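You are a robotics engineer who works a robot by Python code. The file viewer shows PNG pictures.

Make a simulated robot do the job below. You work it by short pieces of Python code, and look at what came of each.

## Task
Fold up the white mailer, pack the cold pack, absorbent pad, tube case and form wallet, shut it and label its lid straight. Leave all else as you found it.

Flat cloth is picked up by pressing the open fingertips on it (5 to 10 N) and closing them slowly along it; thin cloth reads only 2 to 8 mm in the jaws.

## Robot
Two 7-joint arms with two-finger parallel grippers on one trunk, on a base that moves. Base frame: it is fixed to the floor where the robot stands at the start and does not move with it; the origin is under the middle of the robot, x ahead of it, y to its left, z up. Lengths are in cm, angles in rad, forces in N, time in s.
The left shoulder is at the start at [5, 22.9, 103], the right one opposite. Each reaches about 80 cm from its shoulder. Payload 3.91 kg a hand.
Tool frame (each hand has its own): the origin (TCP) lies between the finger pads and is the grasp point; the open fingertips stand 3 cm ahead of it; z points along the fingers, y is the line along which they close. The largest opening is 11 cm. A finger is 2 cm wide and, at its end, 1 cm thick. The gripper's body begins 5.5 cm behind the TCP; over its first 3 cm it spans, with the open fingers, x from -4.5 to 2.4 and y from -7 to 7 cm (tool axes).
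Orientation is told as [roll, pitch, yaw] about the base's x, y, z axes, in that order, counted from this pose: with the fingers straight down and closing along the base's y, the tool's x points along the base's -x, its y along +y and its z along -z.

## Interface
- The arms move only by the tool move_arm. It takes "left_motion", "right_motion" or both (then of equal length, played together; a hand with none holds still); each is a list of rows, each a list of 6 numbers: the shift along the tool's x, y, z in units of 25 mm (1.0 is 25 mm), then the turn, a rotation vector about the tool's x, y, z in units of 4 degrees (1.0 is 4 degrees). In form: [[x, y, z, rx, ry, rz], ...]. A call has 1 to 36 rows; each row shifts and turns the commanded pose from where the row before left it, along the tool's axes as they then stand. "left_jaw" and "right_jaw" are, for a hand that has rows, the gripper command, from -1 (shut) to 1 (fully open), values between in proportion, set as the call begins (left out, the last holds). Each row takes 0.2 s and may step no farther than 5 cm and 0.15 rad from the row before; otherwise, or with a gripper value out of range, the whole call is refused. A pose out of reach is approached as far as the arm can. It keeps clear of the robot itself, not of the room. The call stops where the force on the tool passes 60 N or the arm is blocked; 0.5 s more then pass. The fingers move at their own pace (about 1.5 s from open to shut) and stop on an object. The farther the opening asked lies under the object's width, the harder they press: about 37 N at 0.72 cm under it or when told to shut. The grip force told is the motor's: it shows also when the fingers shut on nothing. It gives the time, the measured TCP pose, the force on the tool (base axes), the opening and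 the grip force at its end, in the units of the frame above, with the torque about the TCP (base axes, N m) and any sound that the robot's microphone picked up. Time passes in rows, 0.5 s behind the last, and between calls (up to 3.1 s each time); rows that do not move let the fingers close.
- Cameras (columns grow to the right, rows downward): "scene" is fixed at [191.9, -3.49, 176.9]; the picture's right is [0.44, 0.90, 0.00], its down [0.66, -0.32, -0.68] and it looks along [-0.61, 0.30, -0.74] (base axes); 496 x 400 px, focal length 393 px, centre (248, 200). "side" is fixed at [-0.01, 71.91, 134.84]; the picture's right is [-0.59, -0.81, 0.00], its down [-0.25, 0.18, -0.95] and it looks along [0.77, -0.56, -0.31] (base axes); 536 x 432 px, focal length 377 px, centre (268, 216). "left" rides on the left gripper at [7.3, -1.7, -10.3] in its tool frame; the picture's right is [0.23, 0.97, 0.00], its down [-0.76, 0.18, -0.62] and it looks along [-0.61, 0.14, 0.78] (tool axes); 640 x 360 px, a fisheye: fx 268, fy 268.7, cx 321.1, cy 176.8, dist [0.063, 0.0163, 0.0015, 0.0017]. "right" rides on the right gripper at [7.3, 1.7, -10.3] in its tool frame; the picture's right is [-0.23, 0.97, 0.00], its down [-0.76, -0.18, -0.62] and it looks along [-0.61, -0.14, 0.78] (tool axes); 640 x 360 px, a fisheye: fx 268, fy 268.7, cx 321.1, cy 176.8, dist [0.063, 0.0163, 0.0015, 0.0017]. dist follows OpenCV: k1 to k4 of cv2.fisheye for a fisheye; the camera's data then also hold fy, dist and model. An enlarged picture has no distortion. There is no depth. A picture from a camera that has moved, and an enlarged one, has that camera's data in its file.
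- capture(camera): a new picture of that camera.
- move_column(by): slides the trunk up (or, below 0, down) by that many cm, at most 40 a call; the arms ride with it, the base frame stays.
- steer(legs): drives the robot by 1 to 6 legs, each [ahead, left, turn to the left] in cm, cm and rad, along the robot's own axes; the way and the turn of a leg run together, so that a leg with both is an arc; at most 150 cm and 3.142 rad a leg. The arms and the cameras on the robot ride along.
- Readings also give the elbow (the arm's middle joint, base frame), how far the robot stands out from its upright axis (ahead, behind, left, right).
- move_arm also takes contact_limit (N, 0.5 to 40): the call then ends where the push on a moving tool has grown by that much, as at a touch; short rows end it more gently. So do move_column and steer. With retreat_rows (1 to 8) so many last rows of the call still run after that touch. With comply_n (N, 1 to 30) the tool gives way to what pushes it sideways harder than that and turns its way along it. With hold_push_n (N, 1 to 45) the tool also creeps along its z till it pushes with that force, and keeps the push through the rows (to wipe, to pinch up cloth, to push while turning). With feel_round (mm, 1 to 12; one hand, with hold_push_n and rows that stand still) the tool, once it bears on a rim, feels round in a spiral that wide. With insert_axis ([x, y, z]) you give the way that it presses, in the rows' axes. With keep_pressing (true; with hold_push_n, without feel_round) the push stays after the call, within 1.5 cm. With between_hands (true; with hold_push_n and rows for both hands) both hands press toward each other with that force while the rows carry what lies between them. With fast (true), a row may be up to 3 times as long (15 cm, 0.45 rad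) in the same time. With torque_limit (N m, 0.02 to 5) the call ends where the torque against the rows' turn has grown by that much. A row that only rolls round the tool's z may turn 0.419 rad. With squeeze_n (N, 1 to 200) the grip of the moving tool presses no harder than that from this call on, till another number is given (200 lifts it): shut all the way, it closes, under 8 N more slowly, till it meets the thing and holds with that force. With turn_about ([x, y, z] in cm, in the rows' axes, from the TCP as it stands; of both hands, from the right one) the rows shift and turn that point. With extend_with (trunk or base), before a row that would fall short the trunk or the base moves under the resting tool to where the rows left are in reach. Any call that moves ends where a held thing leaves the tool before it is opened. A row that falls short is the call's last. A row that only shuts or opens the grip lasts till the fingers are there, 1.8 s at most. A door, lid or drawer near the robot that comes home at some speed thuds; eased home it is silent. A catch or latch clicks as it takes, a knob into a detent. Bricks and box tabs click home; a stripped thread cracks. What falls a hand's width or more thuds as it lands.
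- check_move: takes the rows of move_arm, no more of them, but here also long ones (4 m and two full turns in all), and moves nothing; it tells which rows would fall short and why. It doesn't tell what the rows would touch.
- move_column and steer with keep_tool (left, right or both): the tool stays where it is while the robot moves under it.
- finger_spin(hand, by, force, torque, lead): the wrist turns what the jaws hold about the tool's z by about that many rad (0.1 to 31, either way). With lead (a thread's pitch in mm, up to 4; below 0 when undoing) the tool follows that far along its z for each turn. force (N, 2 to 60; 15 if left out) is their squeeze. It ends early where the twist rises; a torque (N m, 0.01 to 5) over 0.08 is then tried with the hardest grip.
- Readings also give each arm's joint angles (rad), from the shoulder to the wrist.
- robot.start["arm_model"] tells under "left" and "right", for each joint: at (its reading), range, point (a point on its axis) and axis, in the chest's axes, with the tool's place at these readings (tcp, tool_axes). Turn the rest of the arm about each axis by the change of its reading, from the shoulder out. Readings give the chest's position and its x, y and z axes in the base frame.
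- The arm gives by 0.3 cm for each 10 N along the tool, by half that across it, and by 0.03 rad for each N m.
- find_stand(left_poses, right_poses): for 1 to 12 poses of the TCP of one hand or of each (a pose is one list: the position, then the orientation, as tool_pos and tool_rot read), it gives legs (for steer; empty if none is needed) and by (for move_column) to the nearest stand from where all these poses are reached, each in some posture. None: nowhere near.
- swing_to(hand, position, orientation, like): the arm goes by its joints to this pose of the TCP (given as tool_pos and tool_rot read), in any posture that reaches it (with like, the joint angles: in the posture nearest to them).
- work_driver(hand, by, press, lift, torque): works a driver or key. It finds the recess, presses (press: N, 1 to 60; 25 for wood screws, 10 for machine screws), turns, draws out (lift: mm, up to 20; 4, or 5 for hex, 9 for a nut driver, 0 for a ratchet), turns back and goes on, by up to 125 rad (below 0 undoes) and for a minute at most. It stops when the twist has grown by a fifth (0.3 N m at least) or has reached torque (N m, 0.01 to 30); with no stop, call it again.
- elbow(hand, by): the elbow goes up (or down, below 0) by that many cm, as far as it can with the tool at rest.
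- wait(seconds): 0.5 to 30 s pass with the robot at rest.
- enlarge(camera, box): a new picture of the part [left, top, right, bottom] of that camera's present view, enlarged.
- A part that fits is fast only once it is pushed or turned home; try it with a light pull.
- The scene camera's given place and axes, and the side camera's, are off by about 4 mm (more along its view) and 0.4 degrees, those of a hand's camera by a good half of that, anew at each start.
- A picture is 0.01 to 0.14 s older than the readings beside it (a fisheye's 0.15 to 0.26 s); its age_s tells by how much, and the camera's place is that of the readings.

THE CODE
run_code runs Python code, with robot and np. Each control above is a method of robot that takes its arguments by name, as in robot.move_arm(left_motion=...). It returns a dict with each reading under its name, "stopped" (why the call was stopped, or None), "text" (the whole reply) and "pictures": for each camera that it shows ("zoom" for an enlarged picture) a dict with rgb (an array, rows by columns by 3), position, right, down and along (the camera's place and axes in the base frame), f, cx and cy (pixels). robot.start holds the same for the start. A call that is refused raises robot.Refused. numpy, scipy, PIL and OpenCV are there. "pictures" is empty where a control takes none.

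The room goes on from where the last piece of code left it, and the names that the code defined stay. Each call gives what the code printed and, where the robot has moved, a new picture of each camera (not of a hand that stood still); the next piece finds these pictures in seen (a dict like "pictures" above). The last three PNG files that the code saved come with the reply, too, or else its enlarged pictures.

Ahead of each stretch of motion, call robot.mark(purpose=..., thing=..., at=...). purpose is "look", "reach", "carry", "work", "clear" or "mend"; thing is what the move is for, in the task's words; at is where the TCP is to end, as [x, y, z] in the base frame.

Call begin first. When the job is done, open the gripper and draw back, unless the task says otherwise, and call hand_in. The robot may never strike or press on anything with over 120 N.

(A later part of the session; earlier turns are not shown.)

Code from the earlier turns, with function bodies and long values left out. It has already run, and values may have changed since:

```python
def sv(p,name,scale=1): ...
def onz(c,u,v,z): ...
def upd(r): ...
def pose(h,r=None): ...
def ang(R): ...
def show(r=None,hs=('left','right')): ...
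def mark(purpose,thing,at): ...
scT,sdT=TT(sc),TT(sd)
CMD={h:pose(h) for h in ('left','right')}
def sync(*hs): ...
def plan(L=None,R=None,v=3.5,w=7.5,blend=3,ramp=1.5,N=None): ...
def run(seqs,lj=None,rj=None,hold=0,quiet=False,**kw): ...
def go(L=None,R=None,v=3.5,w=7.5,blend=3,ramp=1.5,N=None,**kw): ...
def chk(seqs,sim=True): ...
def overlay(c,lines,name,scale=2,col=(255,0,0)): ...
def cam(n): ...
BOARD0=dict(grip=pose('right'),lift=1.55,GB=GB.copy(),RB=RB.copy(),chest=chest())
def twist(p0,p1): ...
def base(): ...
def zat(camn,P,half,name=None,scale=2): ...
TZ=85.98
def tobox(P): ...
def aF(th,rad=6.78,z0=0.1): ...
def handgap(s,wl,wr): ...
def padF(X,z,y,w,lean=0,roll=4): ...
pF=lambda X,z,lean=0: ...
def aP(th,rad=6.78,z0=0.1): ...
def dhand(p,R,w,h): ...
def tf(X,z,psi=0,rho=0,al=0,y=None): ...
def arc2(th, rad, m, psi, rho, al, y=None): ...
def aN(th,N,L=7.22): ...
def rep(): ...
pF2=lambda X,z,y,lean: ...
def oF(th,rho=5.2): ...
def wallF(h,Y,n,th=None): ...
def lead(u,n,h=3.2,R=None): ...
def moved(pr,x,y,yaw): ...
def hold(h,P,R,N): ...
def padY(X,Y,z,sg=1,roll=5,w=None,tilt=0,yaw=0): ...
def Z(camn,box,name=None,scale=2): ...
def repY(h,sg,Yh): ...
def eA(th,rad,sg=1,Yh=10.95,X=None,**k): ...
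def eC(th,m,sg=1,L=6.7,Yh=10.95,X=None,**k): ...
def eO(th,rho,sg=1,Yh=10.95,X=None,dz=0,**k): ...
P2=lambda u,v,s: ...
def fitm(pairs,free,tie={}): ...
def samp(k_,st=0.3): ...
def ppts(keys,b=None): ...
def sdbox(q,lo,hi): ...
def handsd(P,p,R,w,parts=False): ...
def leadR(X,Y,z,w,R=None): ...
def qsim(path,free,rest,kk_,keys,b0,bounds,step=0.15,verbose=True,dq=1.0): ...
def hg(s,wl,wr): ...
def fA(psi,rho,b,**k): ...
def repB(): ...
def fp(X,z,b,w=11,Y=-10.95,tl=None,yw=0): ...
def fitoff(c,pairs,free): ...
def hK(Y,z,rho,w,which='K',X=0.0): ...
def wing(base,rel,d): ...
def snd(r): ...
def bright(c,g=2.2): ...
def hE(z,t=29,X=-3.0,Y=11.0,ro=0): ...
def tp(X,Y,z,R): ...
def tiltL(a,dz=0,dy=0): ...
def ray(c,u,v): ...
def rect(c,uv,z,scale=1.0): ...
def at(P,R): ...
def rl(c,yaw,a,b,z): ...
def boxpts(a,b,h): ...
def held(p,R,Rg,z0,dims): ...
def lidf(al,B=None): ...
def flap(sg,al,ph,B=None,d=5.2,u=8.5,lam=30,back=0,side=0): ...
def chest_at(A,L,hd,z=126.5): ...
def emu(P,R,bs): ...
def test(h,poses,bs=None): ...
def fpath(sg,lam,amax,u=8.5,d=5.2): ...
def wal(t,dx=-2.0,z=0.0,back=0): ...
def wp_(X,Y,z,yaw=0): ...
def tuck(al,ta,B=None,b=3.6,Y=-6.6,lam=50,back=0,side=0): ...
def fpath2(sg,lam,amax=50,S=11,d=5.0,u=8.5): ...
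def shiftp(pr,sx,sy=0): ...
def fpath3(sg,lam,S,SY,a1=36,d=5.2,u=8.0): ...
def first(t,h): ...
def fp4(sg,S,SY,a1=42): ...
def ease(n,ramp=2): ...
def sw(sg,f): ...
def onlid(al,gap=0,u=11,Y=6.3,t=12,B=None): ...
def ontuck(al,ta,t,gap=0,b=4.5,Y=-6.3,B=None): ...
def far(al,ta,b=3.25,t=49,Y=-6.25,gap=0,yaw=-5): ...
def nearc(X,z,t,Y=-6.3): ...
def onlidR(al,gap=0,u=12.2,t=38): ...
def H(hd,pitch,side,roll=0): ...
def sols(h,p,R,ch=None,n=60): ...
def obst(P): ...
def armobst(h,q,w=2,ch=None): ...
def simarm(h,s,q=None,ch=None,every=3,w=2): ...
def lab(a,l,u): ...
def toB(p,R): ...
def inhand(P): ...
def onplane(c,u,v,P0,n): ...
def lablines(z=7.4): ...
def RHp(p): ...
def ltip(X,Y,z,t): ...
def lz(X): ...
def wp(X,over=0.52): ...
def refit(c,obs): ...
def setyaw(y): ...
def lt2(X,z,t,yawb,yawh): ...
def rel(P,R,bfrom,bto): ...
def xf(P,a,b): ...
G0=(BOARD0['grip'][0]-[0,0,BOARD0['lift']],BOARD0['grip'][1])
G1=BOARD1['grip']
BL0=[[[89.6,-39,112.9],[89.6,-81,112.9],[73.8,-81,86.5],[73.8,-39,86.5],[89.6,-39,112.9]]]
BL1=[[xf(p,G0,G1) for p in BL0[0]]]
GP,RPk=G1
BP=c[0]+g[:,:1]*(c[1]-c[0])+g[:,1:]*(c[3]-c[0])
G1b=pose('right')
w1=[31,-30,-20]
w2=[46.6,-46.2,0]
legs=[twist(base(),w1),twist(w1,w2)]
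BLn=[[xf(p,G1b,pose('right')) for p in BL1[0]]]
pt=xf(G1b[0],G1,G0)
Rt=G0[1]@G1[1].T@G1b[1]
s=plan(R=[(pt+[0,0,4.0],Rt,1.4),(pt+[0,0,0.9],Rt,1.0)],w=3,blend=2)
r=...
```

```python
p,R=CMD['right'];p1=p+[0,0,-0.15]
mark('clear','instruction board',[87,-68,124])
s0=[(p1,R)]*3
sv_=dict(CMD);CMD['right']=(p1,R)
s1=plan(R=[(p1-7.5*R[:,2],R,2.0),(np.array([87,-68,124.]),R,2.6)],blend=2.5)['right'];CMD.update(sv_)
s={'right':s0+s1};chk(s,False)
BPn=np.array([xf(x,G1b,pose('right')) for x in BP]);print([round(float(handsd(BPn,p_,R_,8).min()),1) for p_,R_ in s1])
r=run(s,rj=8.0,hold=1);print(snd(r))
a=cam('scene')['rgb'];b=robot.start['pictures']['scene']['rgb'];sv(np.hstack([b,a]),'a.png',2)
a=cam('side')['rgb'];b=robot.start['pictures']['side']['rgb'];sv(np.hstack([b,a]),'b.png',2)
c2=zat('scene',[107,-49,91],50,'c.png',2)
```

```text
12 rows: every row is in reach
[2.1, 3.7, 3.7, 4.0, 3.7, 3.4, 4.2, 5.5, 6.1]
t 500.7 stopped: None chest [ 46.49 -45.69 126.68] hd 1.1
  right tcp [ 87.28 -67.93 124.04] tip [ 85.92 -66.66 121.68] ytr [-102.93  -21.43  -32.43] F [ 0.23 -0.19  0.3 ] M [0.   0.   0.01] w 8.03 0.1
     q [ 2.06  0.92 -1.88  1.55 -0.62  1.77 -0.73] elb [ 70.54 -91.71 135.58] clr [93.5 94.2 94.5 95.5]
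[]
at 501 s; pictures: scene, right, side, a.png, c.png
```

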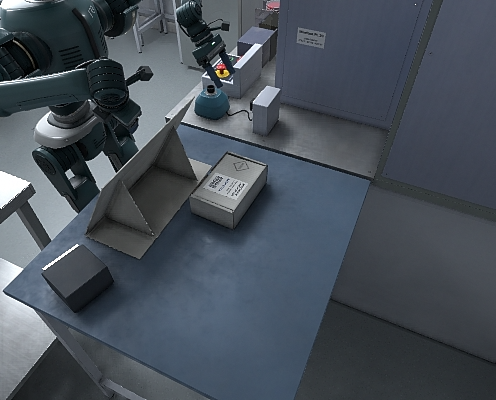

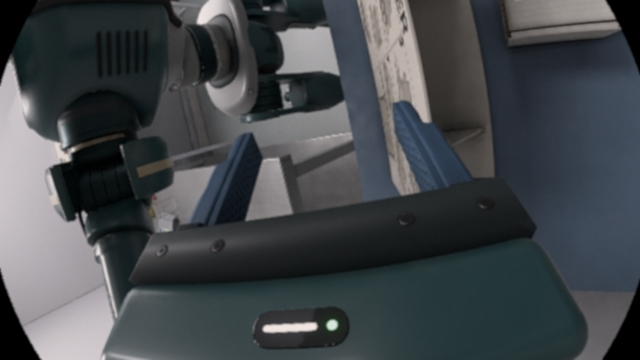

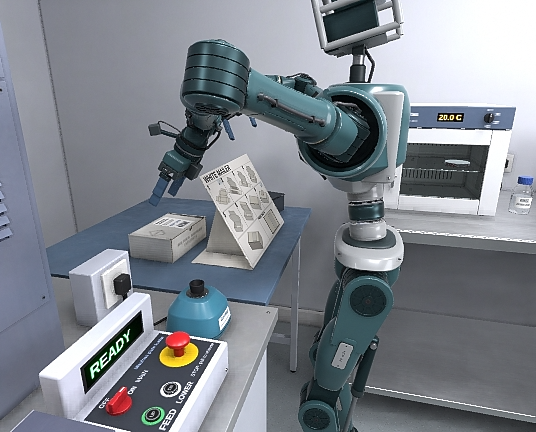

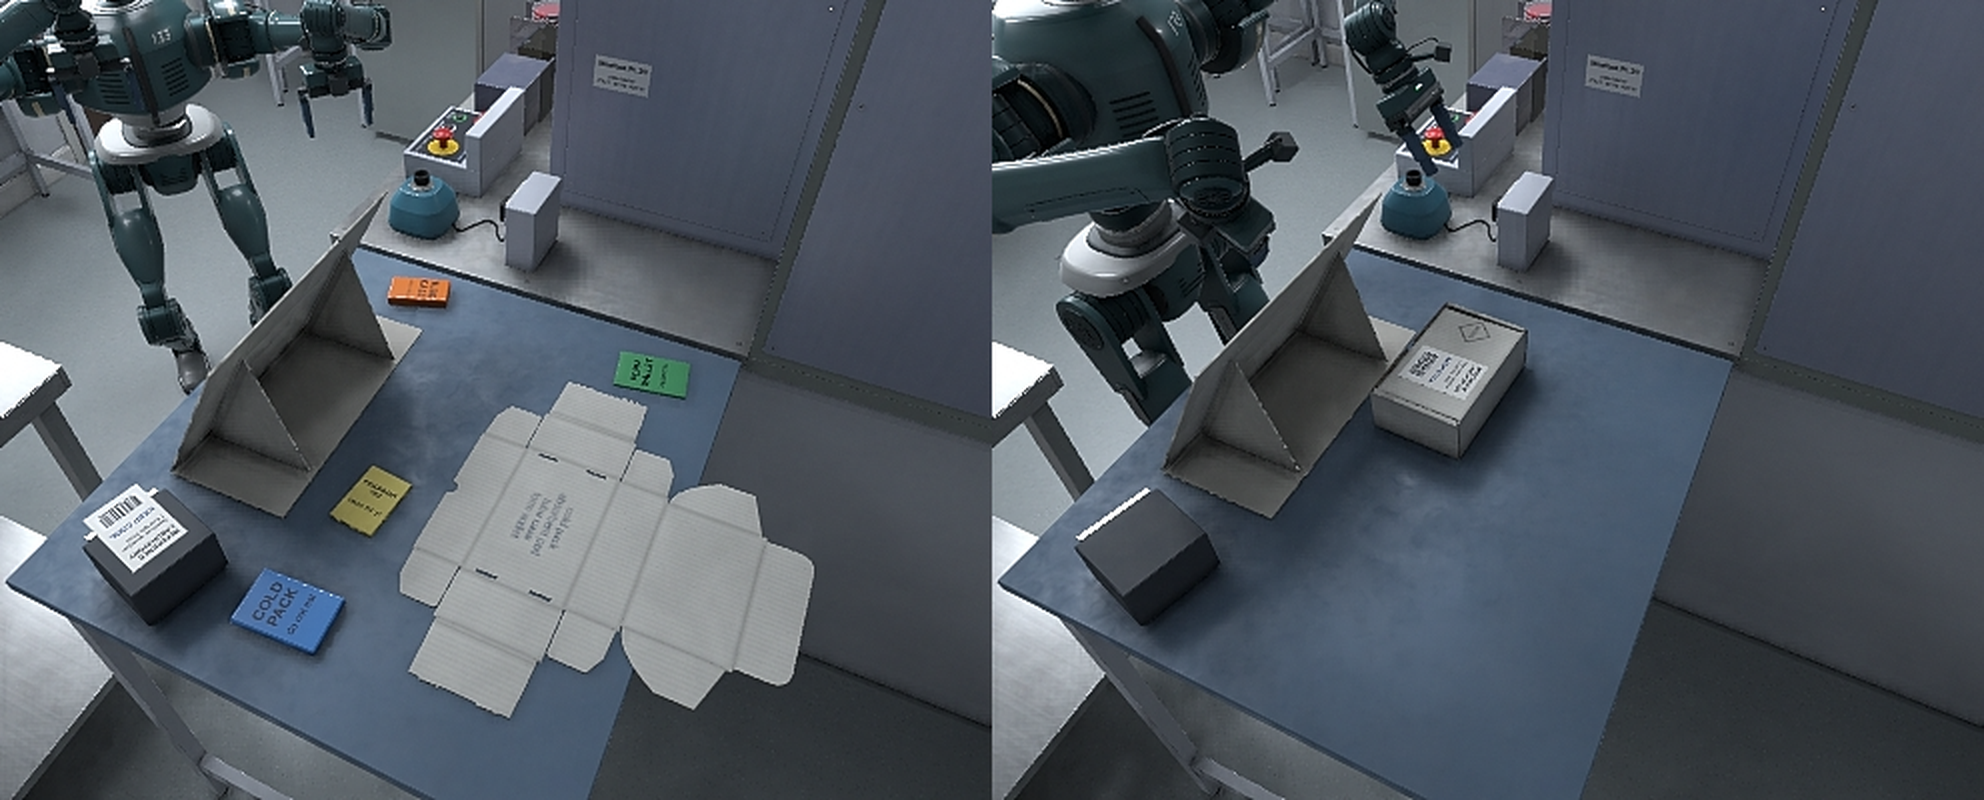

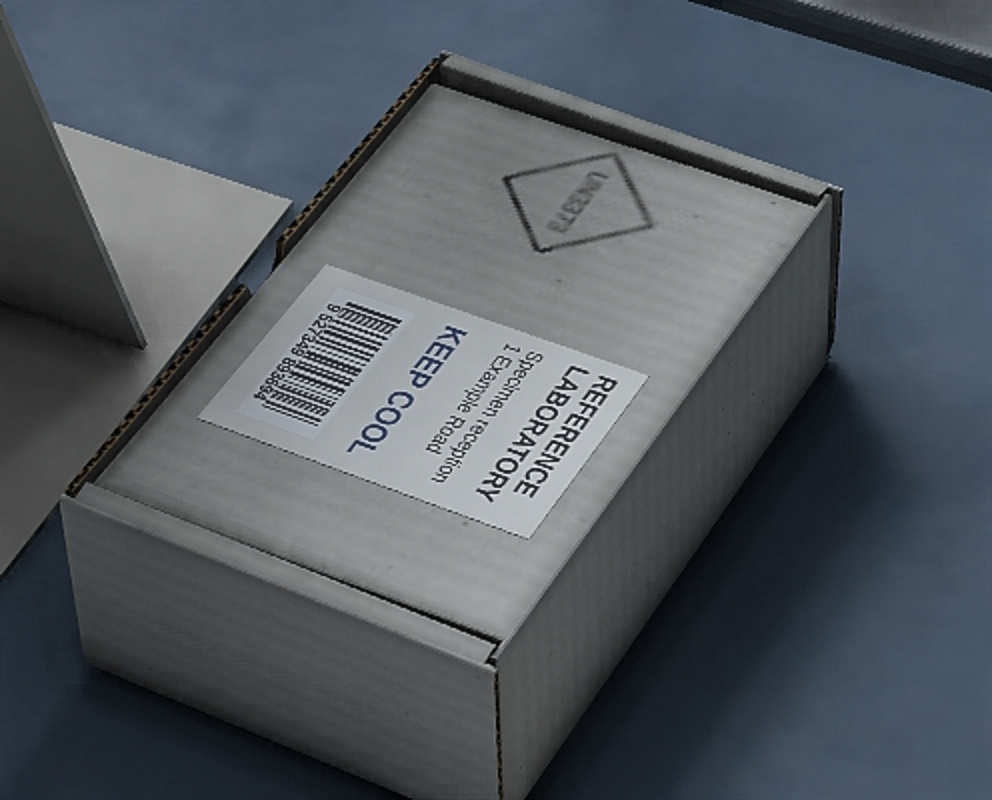

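```python
a=cam('side')['rgb'];b=robot.start['pictures']['side']['rgb'];sv(np.hstack([b,a]),'d.png',1.8)
print(onz(scT,283/2,517/2,TZ)-onz(scT,(1272-992)/2,518/2,TZ))
```

```text
[0.28 0.31 0.  ]
at 501 s; pictures: d.png
```

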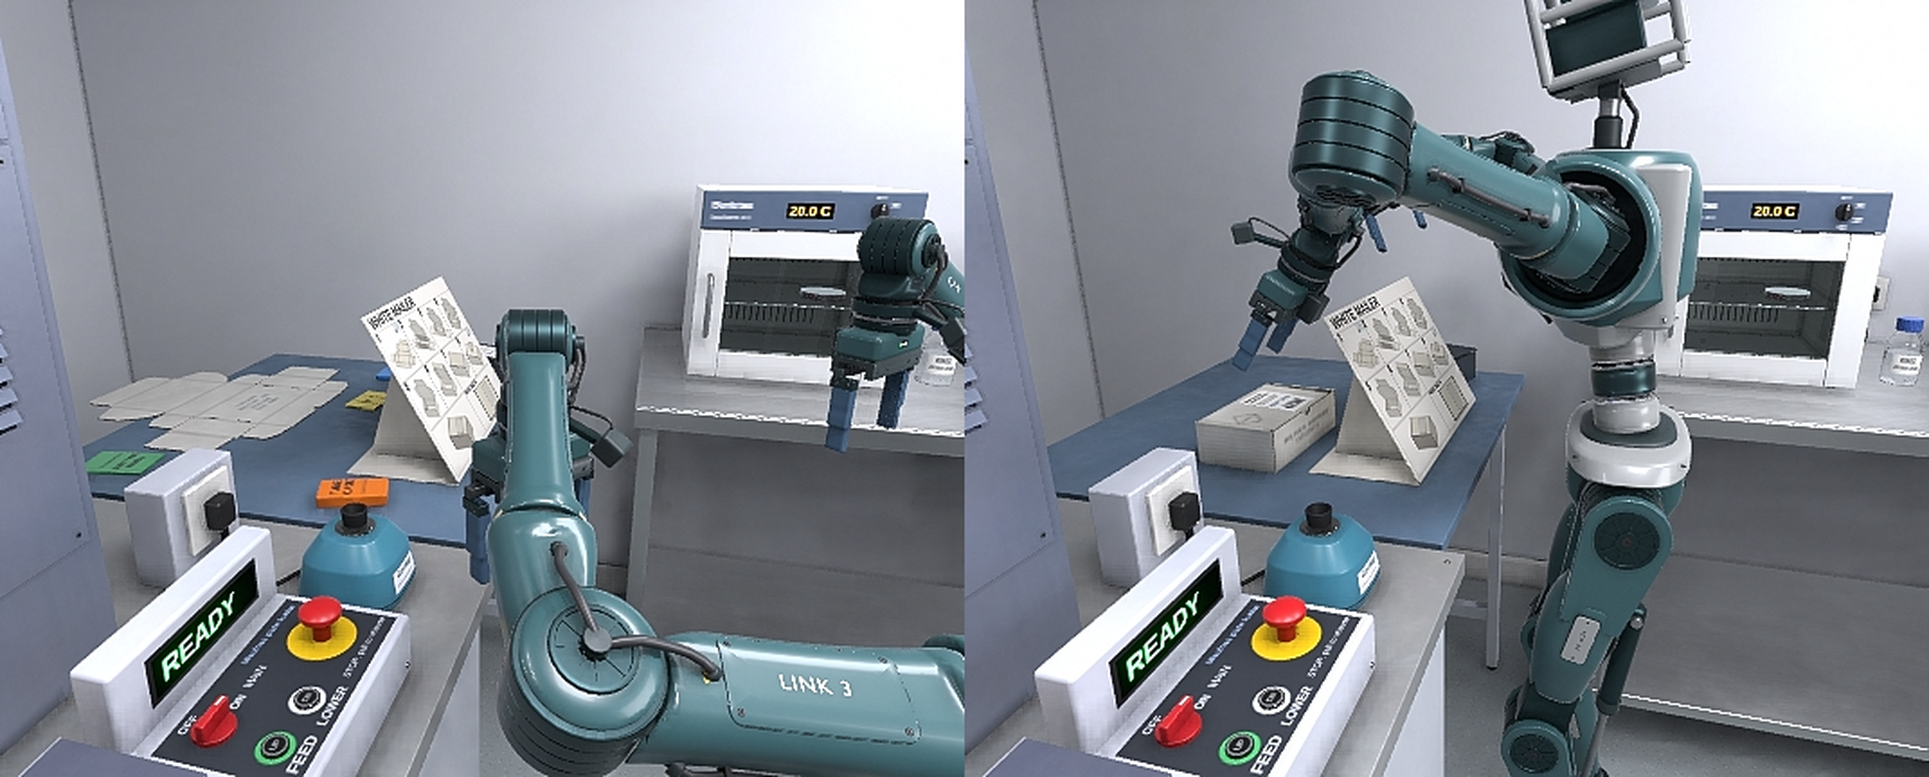

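Request:
hand_in()

```text
Handed in.
```

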